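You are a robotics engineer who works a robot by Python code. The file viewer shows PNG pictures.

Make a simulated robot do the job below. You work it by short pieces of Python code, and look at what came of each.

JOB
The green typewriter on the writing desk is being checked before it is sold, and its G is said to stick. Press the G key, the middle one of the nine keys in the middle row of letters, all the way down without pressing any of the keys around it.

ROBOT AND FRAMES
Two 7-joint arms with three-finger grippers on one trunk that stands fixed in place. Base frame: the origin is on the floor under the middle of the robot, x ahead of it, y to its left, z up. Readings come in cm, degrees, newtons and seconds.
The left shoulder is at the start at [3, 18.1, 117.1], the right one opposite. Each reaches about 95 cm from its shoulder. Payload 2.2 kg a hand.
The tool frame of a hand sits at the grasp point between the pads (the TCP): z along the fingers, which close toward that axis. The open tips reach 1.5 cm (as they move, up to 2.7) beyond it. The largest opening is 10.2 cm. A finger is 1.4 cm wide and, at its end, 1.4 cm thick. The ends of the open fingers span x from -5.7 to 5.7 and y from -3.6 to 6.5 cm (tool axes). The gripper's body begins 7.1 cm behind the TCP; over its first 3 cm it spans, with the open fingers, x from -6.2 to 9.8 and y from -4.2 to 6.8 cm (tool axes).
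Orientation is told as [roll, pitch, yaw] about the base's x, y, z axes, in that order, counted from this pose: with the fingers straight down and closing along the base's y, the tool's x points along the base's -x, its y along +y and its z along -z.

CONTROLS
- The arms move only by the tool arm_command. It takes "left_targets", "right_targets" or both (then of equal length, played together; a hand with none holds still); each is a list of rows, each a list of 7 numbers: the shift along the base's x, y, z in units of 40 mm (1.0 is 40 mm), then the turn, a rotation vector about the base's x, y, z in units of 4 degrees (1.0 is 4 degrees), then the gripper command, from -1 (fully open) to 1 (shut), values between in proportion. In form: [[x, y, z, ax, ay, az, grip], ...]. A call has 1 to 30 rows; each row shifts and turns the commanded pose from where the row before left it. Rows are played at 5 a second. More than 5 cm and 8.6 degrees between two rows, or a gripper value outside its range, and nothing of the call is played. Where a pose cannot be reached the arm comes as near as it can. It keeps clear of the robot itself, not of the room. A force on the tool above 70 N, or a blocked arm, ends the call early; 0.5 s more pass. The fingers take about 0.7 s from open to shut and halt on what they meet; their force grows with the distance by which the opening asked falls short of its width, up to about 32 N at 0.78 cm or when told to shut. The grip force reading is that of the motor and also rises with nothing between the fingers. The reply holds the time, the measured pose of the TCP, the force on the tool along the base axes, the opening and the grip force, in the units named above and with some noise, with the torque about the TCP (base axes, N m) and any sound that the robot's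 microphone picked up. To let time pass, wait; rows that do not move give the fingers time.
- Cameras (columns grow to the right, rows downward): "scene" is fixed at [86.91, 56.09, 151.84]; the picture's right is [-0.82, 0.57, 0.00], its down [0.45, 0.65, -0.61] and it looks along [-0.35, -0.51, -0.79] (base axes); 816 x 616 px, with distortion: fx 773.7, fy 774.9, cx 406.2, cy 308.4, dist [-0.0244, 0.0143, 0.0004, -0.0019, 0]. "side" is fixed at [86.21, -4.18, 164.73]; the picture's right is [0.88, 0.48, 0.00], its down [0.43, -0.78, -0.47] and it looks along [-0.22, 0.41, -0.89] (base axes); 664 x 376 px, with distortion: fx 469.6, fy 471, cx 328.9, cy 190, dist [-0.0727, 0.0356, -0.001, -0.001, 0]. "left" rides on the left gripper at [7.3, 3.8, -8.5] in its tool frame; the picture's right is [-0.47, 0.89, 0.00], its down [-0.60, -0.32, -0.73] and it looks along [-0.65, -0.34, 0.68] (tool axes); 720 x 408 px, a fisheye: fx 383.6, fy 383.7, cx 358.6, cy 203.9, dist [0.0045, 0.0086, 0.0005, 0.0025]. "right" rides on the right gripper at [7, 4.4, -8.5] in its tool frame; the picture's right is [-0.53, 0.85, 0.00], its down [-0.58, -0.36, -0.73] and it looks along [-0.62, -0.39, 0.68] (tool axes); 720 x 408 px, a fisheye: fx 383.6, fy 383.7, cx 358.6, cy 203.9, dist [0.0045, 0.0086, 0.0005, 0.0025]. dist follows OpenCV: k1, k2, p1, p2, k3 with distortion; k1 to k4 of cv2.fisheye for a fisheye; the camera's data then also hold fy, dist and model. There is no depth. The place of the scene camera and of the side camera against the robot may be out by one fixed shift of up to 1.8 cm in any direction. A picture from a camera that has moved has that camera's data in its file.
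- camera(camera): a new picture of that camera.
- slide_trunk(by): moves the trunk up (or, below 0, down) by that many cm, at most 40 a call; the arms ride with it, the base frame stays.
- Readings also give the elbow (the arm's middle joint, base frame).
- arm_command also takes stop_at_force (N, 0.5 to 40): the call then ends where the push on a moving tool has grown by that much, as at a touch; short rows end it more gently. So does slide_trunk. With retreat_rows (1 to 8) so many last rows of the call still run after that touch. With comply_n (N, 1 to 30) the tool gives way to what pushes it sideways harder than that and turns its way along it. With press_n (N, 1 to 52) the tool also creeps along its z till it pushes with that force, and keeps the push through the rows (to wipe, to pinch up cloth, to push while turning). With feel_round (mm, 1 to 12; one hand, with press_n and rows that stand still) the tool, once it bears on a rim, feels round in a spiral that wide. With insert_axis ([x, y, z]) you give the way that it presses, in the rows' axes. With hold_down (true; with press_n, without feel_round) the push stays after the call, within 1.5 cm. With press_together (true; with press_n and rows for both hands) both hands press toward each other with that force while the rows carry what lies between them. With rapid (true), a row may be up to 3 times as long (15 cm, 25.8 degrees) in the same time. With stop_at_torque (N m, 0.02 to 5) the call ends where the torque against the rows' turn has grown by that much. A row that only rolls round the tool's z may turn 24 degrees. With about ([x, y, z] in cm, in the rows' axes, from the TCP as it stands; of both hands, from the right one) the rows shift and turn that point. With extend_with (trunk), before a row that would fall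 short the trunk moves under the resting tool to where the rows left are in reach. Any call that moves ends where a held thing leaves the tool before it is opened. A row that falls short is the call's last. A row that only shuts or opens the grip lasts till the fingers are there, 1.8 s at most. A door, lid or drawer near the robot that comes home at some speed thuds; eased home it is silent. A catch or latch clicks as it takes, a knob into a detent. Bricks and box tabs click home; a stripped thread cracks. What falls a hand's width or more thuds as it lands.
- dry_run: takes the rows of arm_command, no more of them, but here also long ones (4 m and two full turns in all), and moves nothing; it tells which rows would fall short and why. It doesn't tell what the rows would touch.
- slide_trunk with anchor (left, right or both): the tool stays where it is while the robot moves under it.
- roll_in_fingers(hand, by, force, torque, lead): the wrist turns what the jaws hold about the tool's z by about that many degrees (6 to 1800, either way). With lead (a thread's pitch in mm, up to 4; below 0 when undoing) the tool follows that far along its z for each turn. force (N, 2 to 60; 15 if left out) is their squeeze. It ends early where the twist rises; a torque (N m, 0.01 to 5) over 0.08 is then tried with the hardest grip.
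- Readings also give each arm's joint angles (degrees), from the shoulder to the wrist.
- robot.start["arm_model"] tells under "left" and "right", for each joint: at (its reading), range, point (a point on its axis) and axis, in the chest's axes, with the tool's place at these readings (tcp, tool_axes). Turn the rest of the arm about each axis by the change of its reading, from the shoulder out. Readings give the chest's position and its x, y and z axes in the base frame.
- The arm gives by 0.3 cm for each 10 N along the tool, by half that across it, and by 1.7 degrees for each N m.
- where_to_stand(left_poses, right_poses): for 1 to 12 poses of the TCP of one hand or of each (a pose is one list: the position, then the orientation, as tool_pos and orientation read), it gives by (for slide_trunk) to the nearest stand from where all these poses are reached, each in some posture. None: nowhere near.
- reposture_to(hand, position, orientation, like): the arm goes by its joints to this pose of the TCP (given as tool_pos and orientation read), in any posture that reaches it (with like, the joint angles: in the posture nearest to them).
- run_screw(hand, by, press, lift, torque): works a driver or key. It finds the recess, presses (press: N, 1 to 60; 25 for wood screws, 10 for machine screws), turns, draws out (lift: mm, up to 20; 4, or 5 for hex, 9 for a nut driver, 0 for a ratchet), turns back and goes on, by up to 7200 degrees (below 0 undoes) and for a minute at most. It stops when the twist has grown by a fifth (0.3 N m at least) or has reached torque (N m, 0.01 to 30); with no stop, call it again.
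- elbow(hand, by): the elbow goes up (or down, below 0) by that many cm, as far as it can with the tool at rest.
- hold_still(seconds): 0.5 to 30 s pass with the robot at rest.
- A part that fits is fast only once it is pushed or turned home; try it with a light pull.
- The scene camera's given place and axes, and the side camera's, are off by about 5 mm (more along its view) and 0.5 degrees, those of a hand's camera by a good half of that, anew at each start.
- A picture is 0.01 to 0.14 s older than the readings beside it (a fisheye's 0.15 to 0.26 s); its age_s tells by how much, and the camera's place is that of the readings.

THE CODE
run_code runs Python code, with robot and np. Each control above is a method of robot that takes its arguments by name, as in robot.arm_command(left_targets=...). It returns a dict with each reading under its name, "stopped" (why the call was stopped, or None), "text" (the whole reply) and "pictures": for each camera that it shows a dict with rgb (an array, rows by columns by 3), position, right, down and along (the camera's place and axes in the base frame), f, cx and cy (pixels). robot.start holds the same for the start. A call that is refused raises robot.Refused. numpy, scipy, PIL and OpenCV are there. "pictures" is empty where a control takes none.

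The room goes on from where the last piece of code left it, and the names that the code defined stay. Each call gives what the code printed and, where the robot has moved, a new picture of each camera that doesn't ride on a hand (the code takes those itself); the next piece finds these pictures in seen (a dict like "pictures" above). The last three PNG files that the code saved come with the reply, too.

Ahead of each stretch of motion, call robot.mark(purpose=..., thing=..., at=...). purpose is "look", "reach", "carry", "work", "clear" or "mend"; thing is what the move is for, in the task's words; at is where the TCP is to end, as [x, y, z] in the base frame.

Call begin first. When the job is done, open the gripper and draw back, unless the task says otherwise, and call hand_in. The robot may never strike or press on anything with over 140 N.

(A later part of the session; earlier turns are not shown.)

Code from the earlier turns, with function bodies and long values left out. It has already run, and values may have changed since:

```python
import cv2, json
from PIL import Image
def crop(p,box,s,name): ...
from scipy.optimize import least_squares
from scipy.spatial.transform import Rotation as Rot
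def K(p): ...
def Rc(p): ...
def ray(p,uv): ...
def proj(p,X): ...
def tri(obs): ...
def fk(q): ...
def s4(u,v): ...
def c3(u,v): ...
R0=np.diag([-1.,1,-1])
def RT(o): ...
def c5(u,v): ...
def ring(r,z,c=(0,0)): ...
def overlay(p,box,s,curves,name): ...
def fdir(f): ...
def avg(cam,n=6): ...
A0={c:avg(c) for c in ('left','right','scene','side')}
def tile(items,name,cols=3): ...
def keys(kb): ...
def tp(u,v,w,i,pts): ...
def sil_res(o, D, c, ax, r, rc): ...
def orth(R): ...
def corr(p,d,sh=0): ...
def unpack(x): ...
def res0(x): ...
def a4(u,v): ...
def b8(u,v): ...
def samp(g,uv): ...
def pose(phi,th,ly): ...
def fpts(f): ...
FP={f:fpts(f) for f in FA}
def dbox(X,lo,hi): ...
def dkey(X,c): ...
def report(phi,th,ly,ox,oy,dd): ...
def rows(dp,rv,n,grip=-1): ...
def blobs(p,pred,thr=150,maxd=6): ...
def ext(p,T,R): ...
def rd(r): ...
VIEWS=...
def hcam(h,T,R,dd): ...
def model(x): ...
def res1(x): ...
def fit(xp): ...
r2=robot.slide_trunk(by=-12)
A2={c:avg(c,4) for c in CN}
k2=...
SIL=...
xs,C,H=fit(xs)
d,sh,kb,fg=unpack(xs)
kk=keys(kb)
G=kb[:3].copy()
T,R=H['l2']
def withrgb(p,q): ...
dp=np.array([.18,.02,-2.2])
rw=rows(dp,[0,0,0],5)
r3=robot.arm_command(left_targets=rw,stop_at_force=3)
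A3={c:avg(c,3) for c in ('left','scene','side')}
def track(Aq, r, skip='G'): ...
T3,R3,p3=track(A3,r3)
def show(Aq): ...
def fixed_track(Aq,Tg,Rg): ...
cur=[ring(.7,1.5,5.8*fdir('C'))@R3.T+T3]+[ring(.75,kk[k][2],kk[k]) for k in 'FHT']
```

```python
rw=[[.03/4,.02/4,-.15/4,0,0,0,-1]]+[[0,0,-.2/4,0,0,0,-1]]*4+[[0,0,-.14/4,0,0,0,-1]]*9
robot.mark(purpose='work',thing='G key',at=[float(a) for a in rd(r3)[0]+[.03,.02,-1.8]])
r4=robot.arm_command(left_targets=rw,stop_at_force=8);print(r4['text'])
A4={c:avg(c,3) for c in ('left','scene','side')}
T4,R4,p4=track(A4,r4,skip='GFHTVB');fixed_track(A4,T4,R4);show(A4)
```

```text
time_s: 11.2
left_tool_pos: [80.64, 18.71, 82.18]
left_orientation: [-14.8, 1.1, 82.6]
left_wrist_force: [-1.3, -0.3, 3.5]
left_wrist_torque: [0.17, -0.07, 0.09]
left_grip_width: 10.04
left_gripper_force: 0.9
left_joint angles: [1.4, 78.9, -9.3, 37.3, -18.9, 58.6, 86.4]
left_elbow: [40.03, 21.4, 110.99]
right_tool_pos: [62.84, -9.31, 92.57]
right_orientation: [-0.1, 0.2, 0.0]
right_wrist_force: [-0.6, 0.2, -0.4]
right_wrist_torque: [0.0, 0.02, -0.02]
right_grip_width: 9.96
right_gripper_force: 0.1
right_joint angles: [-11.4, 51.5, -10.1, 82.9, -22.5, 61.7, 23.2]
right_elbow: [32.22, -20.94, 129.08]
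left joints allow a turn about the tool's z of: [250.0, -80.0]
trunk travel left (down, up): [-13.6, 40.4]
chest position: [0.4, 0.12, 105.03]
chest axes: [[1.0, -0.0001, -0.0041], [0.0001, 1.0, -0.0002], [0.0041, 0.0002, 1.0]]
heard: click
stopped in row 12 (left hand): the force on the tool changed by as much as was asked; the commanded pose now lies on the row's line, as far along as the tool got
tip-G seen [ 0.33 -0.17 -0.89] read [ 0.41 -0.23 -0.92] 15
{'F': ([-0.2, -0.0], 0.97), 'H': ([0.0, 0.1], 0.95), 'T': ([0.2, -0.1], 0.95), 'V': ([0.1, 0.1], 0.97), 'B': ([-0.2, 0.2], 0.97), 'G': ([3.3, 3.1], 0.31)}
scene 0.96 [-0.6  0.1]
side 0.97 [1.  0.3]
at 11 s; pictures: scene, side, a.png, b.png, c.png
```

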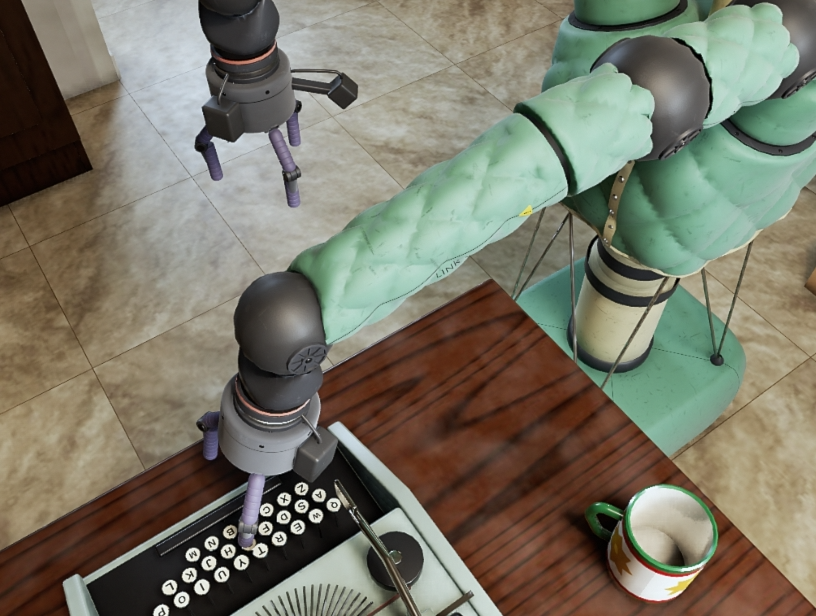

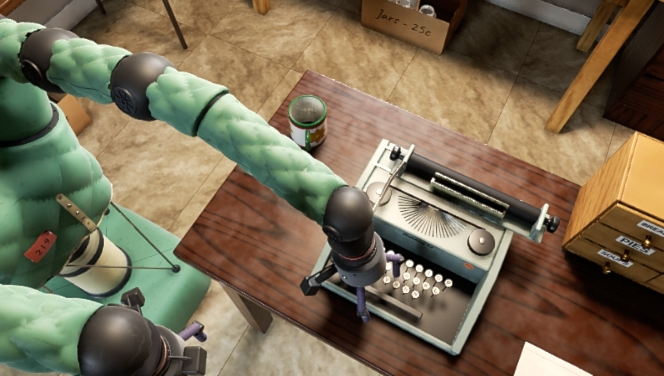

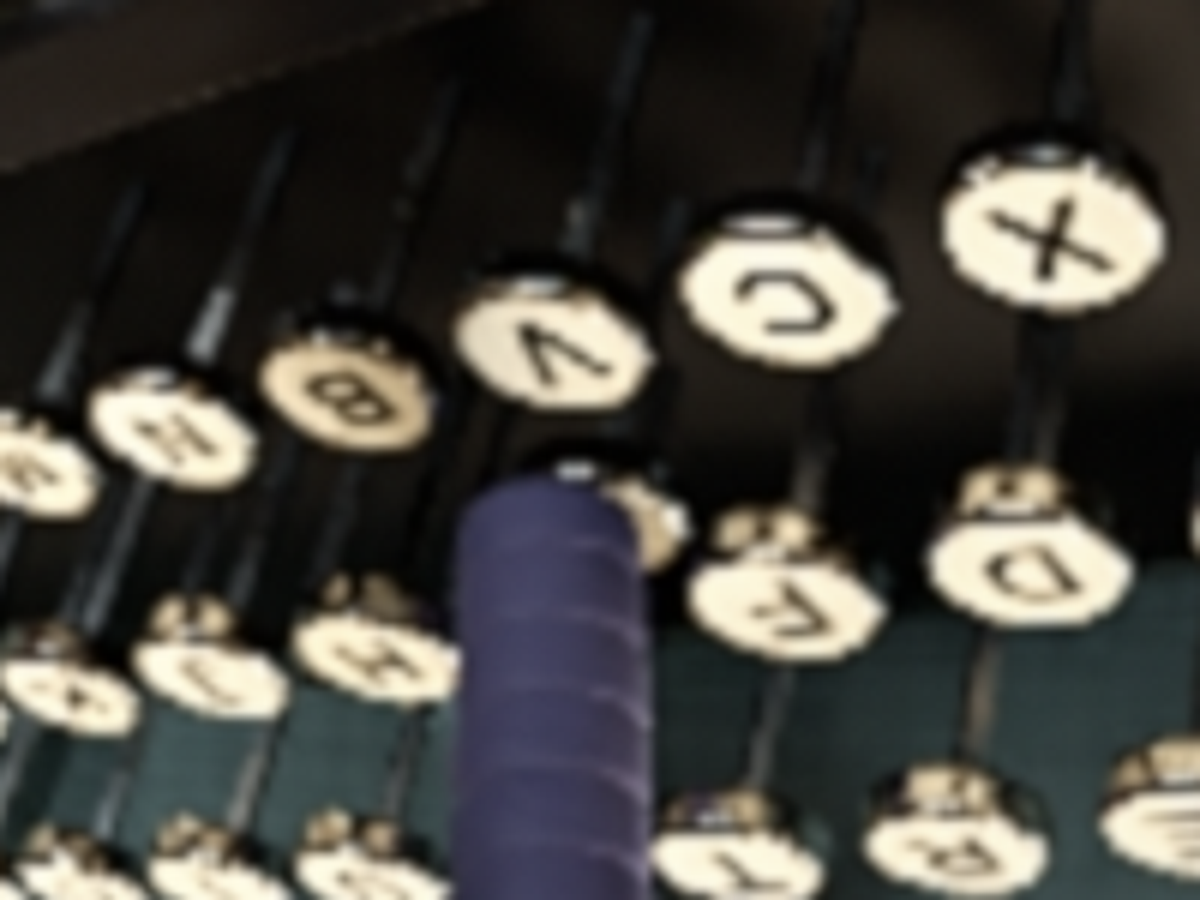

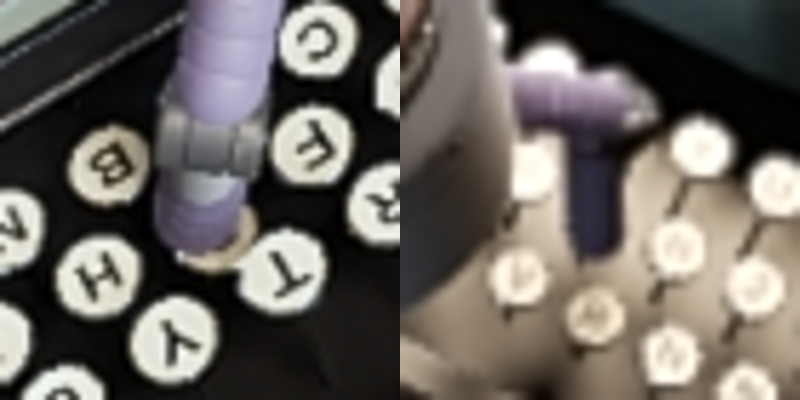

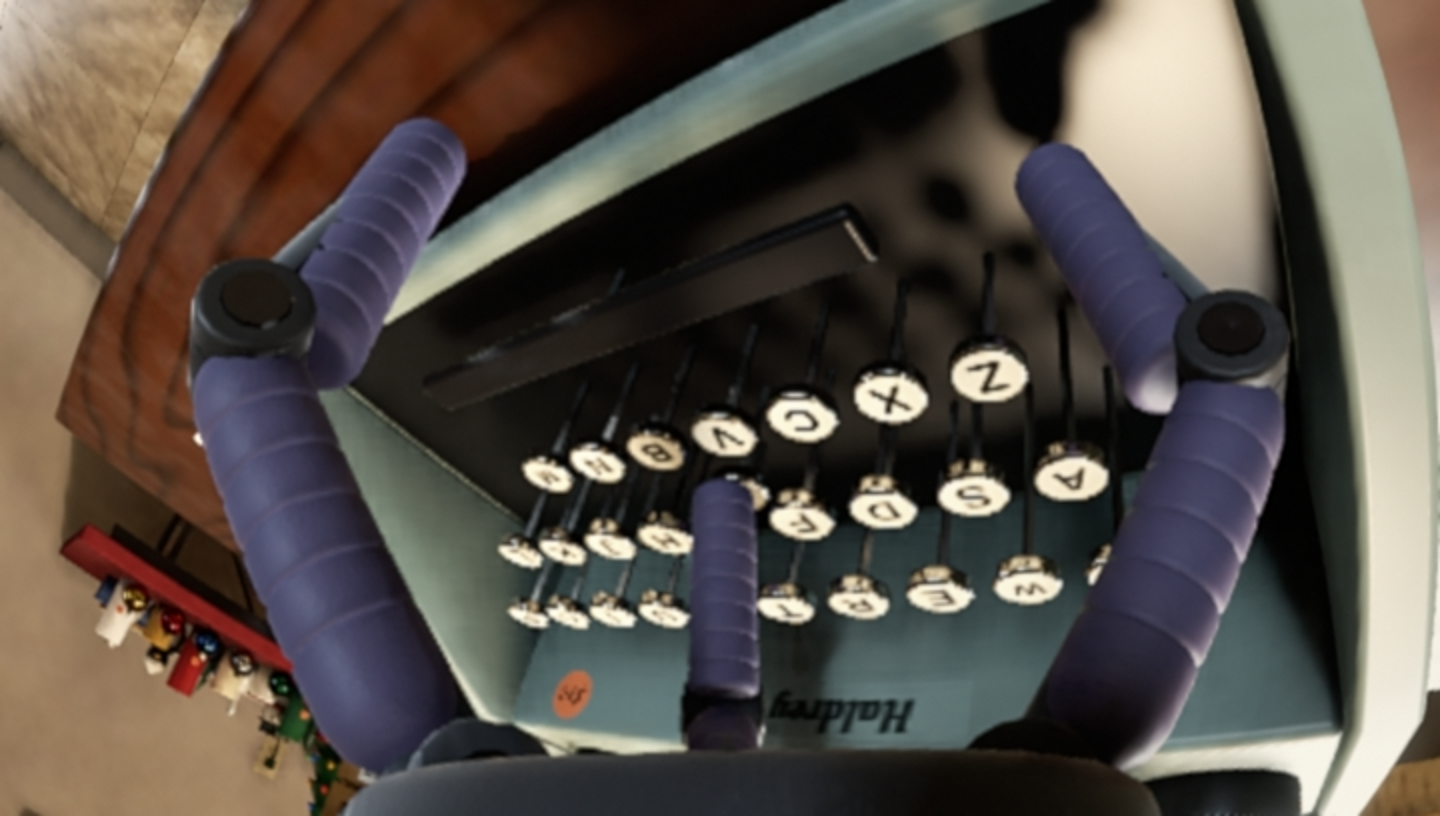

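```python
def gdepth(Aq,p):
    overlay(withrgb(p,Aq['left']),(340,215,420,280),12,[ring(.69,G[2]-z,G) for z in (1.0,)],'a.png')
    overlay(withrgb(C['scene'],Aq['scene']),(225,520,275,565),16,[ring(.68,G[2]-z,G) for z in (1.0,)],'b.png')
gdepth(A4,p4)
a=A0['scene']['rgb'][470:616,150:480].astype(int);b=A4['scene']['rgb'][470:616,150:480].astype(int)
Image.fromarray(np.clip(128+(b-a),0,255).astype(np.uint8)).resize((1320,584),Image.BICUBIC).save('c.png')
print((FP['A']@R4.T+T4)[:,2].min()-(G[2]-4.4))
```

```text
1.1612669816198036
at 11 s; pictures: a.png, b.png, c.png
```

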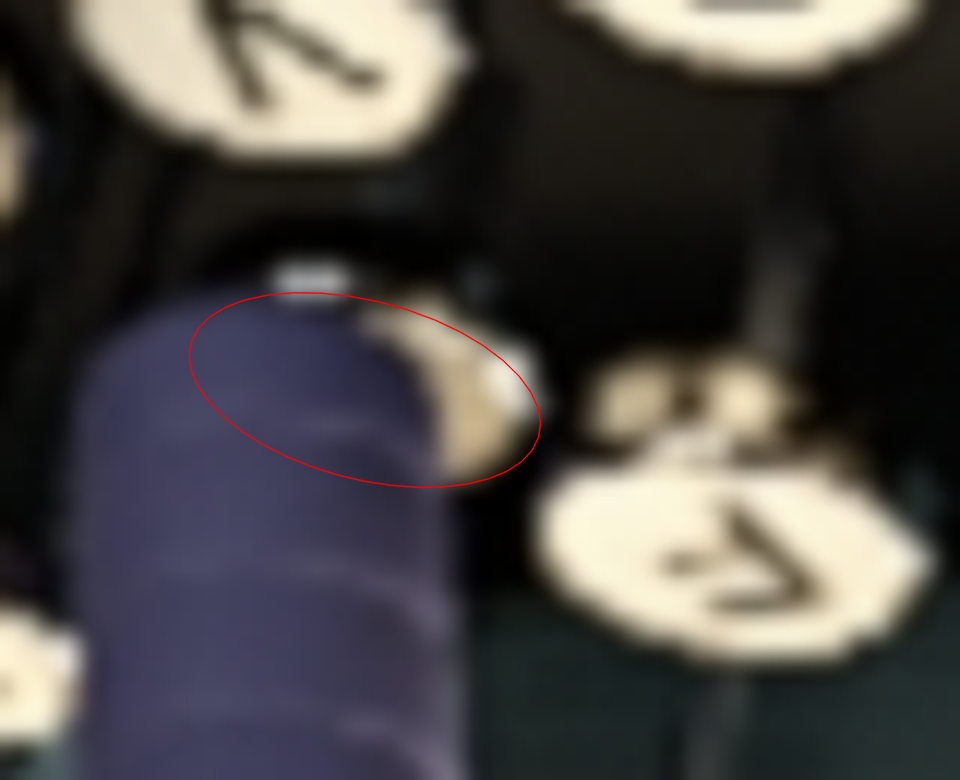

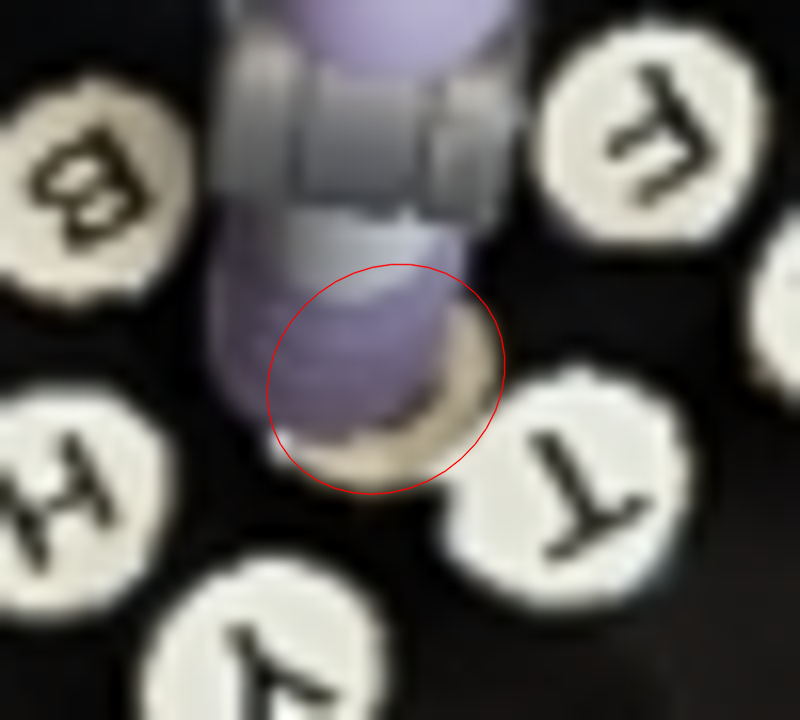

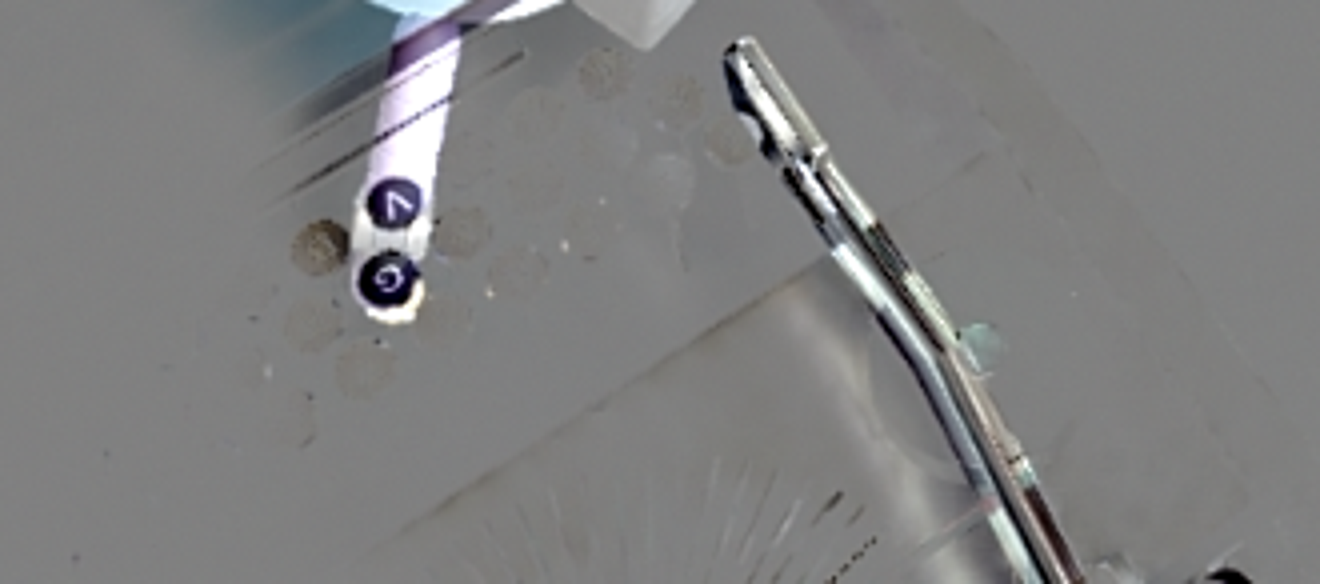

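```python
steps=[(-.03,0,.4),(-.03,0,.7),(0,0,1.1),(0,0,1.6),(-.3,0,2.1),(-1.0,0,2.4),(-2.0,.3,2.2),(-2.8,.5,1.7),(-3.1,.5,1.1),(-2.8,.4,.6),(-1.9,.2,.2),(-.8,.1,.0)]
rw=[[a/4,b/4,c/4,0,0,0,-1] for a,b,c in steps]
dr=robot.dry_run(left_targets=rw)['text'];print(dr)
if 'every row' in dr:
    robot.mark(purpose='clear',thing='G key',at=[float(a) for a in rd(r4)[0]+np.sum(steps,0)])
    r5=robot.arm_command(left_targets=rw);print(r5['text'])
    A5={c:avg(c,3) for c in ('scene','side')}
    a=A0['scene']['rgb'][400:616,50:750].astype(int);b=A5['scene']['rgb'][400:616,50:750].astype(int)
    Image.fromarray(np.clip(128+(b-a),0,255).astype(np.uint8)).resize((1400,432),Image.BICUBIC).save('a.png')
    crop(A5['scene'],(130,450,370,616),5,'b.png')
    print(np.abs(A5['scene']['rgb'][480:600,328:420].astype(int)-A4['scene']['rgb'][480:600,328:420]).mean())
```

```text
every row is in reach
time_s: 14.8
left_tool_pos: [65.76, 20.74, 96.25]
left_orientation: [-14.8, 1.4, 82.3]
left_wrist_force: [0.0, 0.0, -0.6]
left_wrist_torque: [-0.01, -0.02, 0.01]
left_grip_width: 10.03
left_gripper_force: 0.1
left_joint angles: [-1.1, 35.7, -0.4, 85.1, -22.8, 46.9, 94.9]
left_elbow: [27.86, 27.52, 131.77]
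right_tool_pos: [62.85, -9.27, 92.55]
right_orientation: [-0.1, 0.2, 0.0]
right_wrist_force: [1.0, -0.4, -0.4]
right_wrist_torque: [0.0, 0.03, 0.01]
right_grip_width: 9.96
right_gripper_force: 0.1
right_joint angles: [-11.4, 51.5, -10.1, 82.8, -22.5, 61.7, 23.2]
right_elbow: [32.21, -20.33, 128.95]
left joints allow a turn about the tool's z of: [260.0, -70.0]
trunk travel left (down, up): [-13.6, 40.4]
chest position: [0.39, 0.15, 105.03]
chest axes: [[1.0, 0.0, -0.004], [0.0, 1.0, -0.0004], [0.004, 0.0004, 1.0]]
1.8571859903381642
at 15 s; pictures: scene, side, a.png, b.png
```

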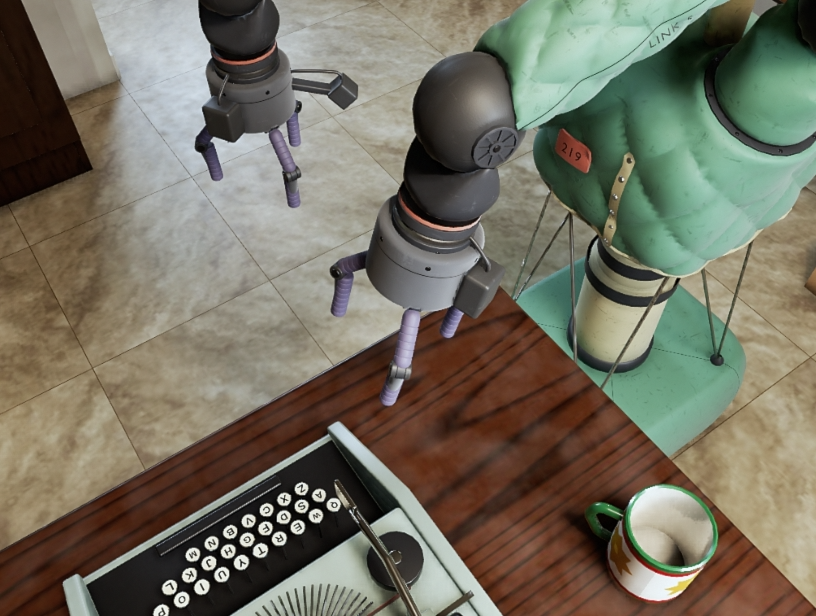

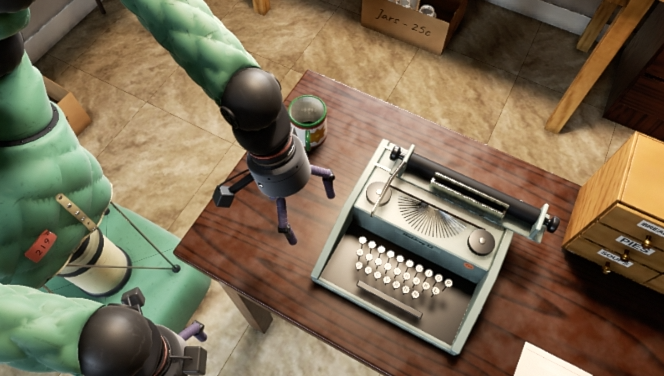

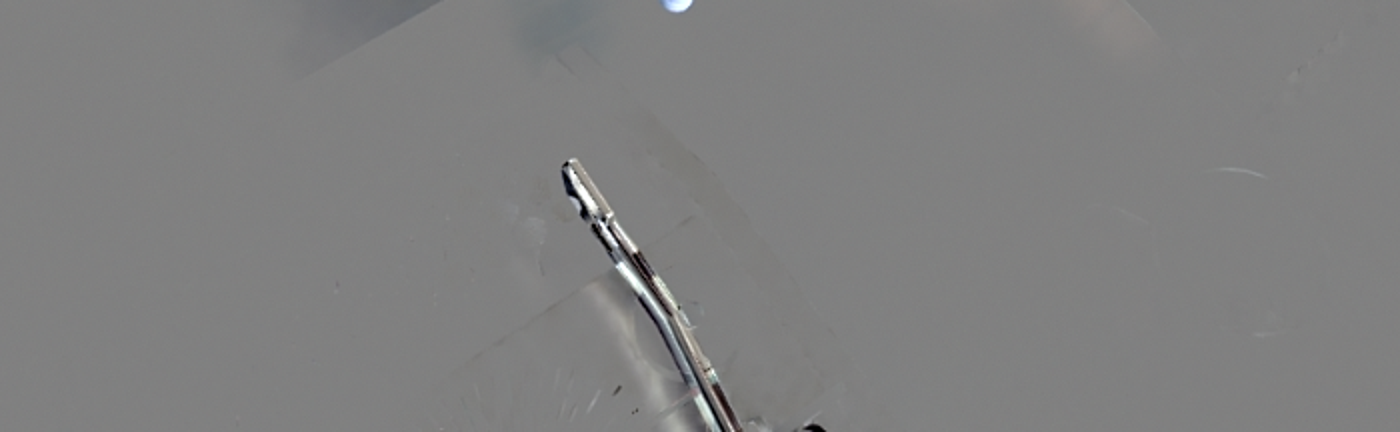

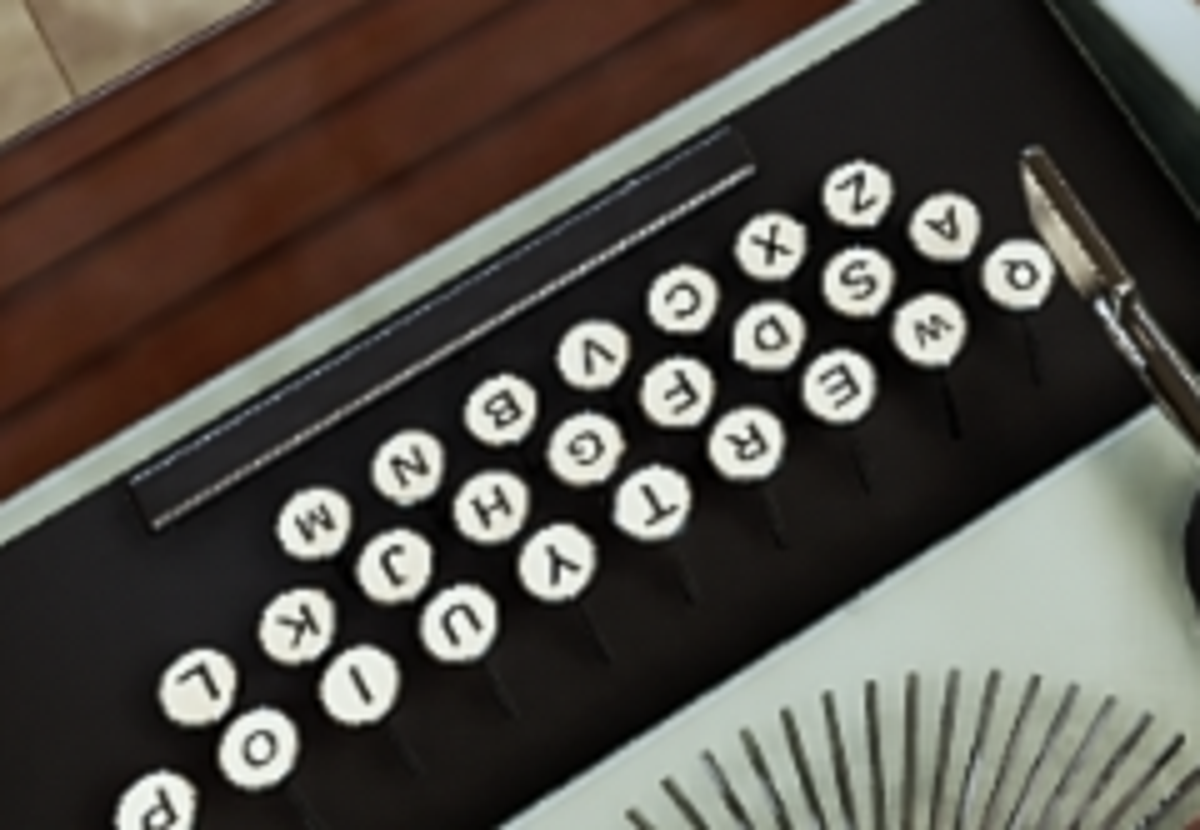

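Request:
hand_in()

```text
Handed in.
```

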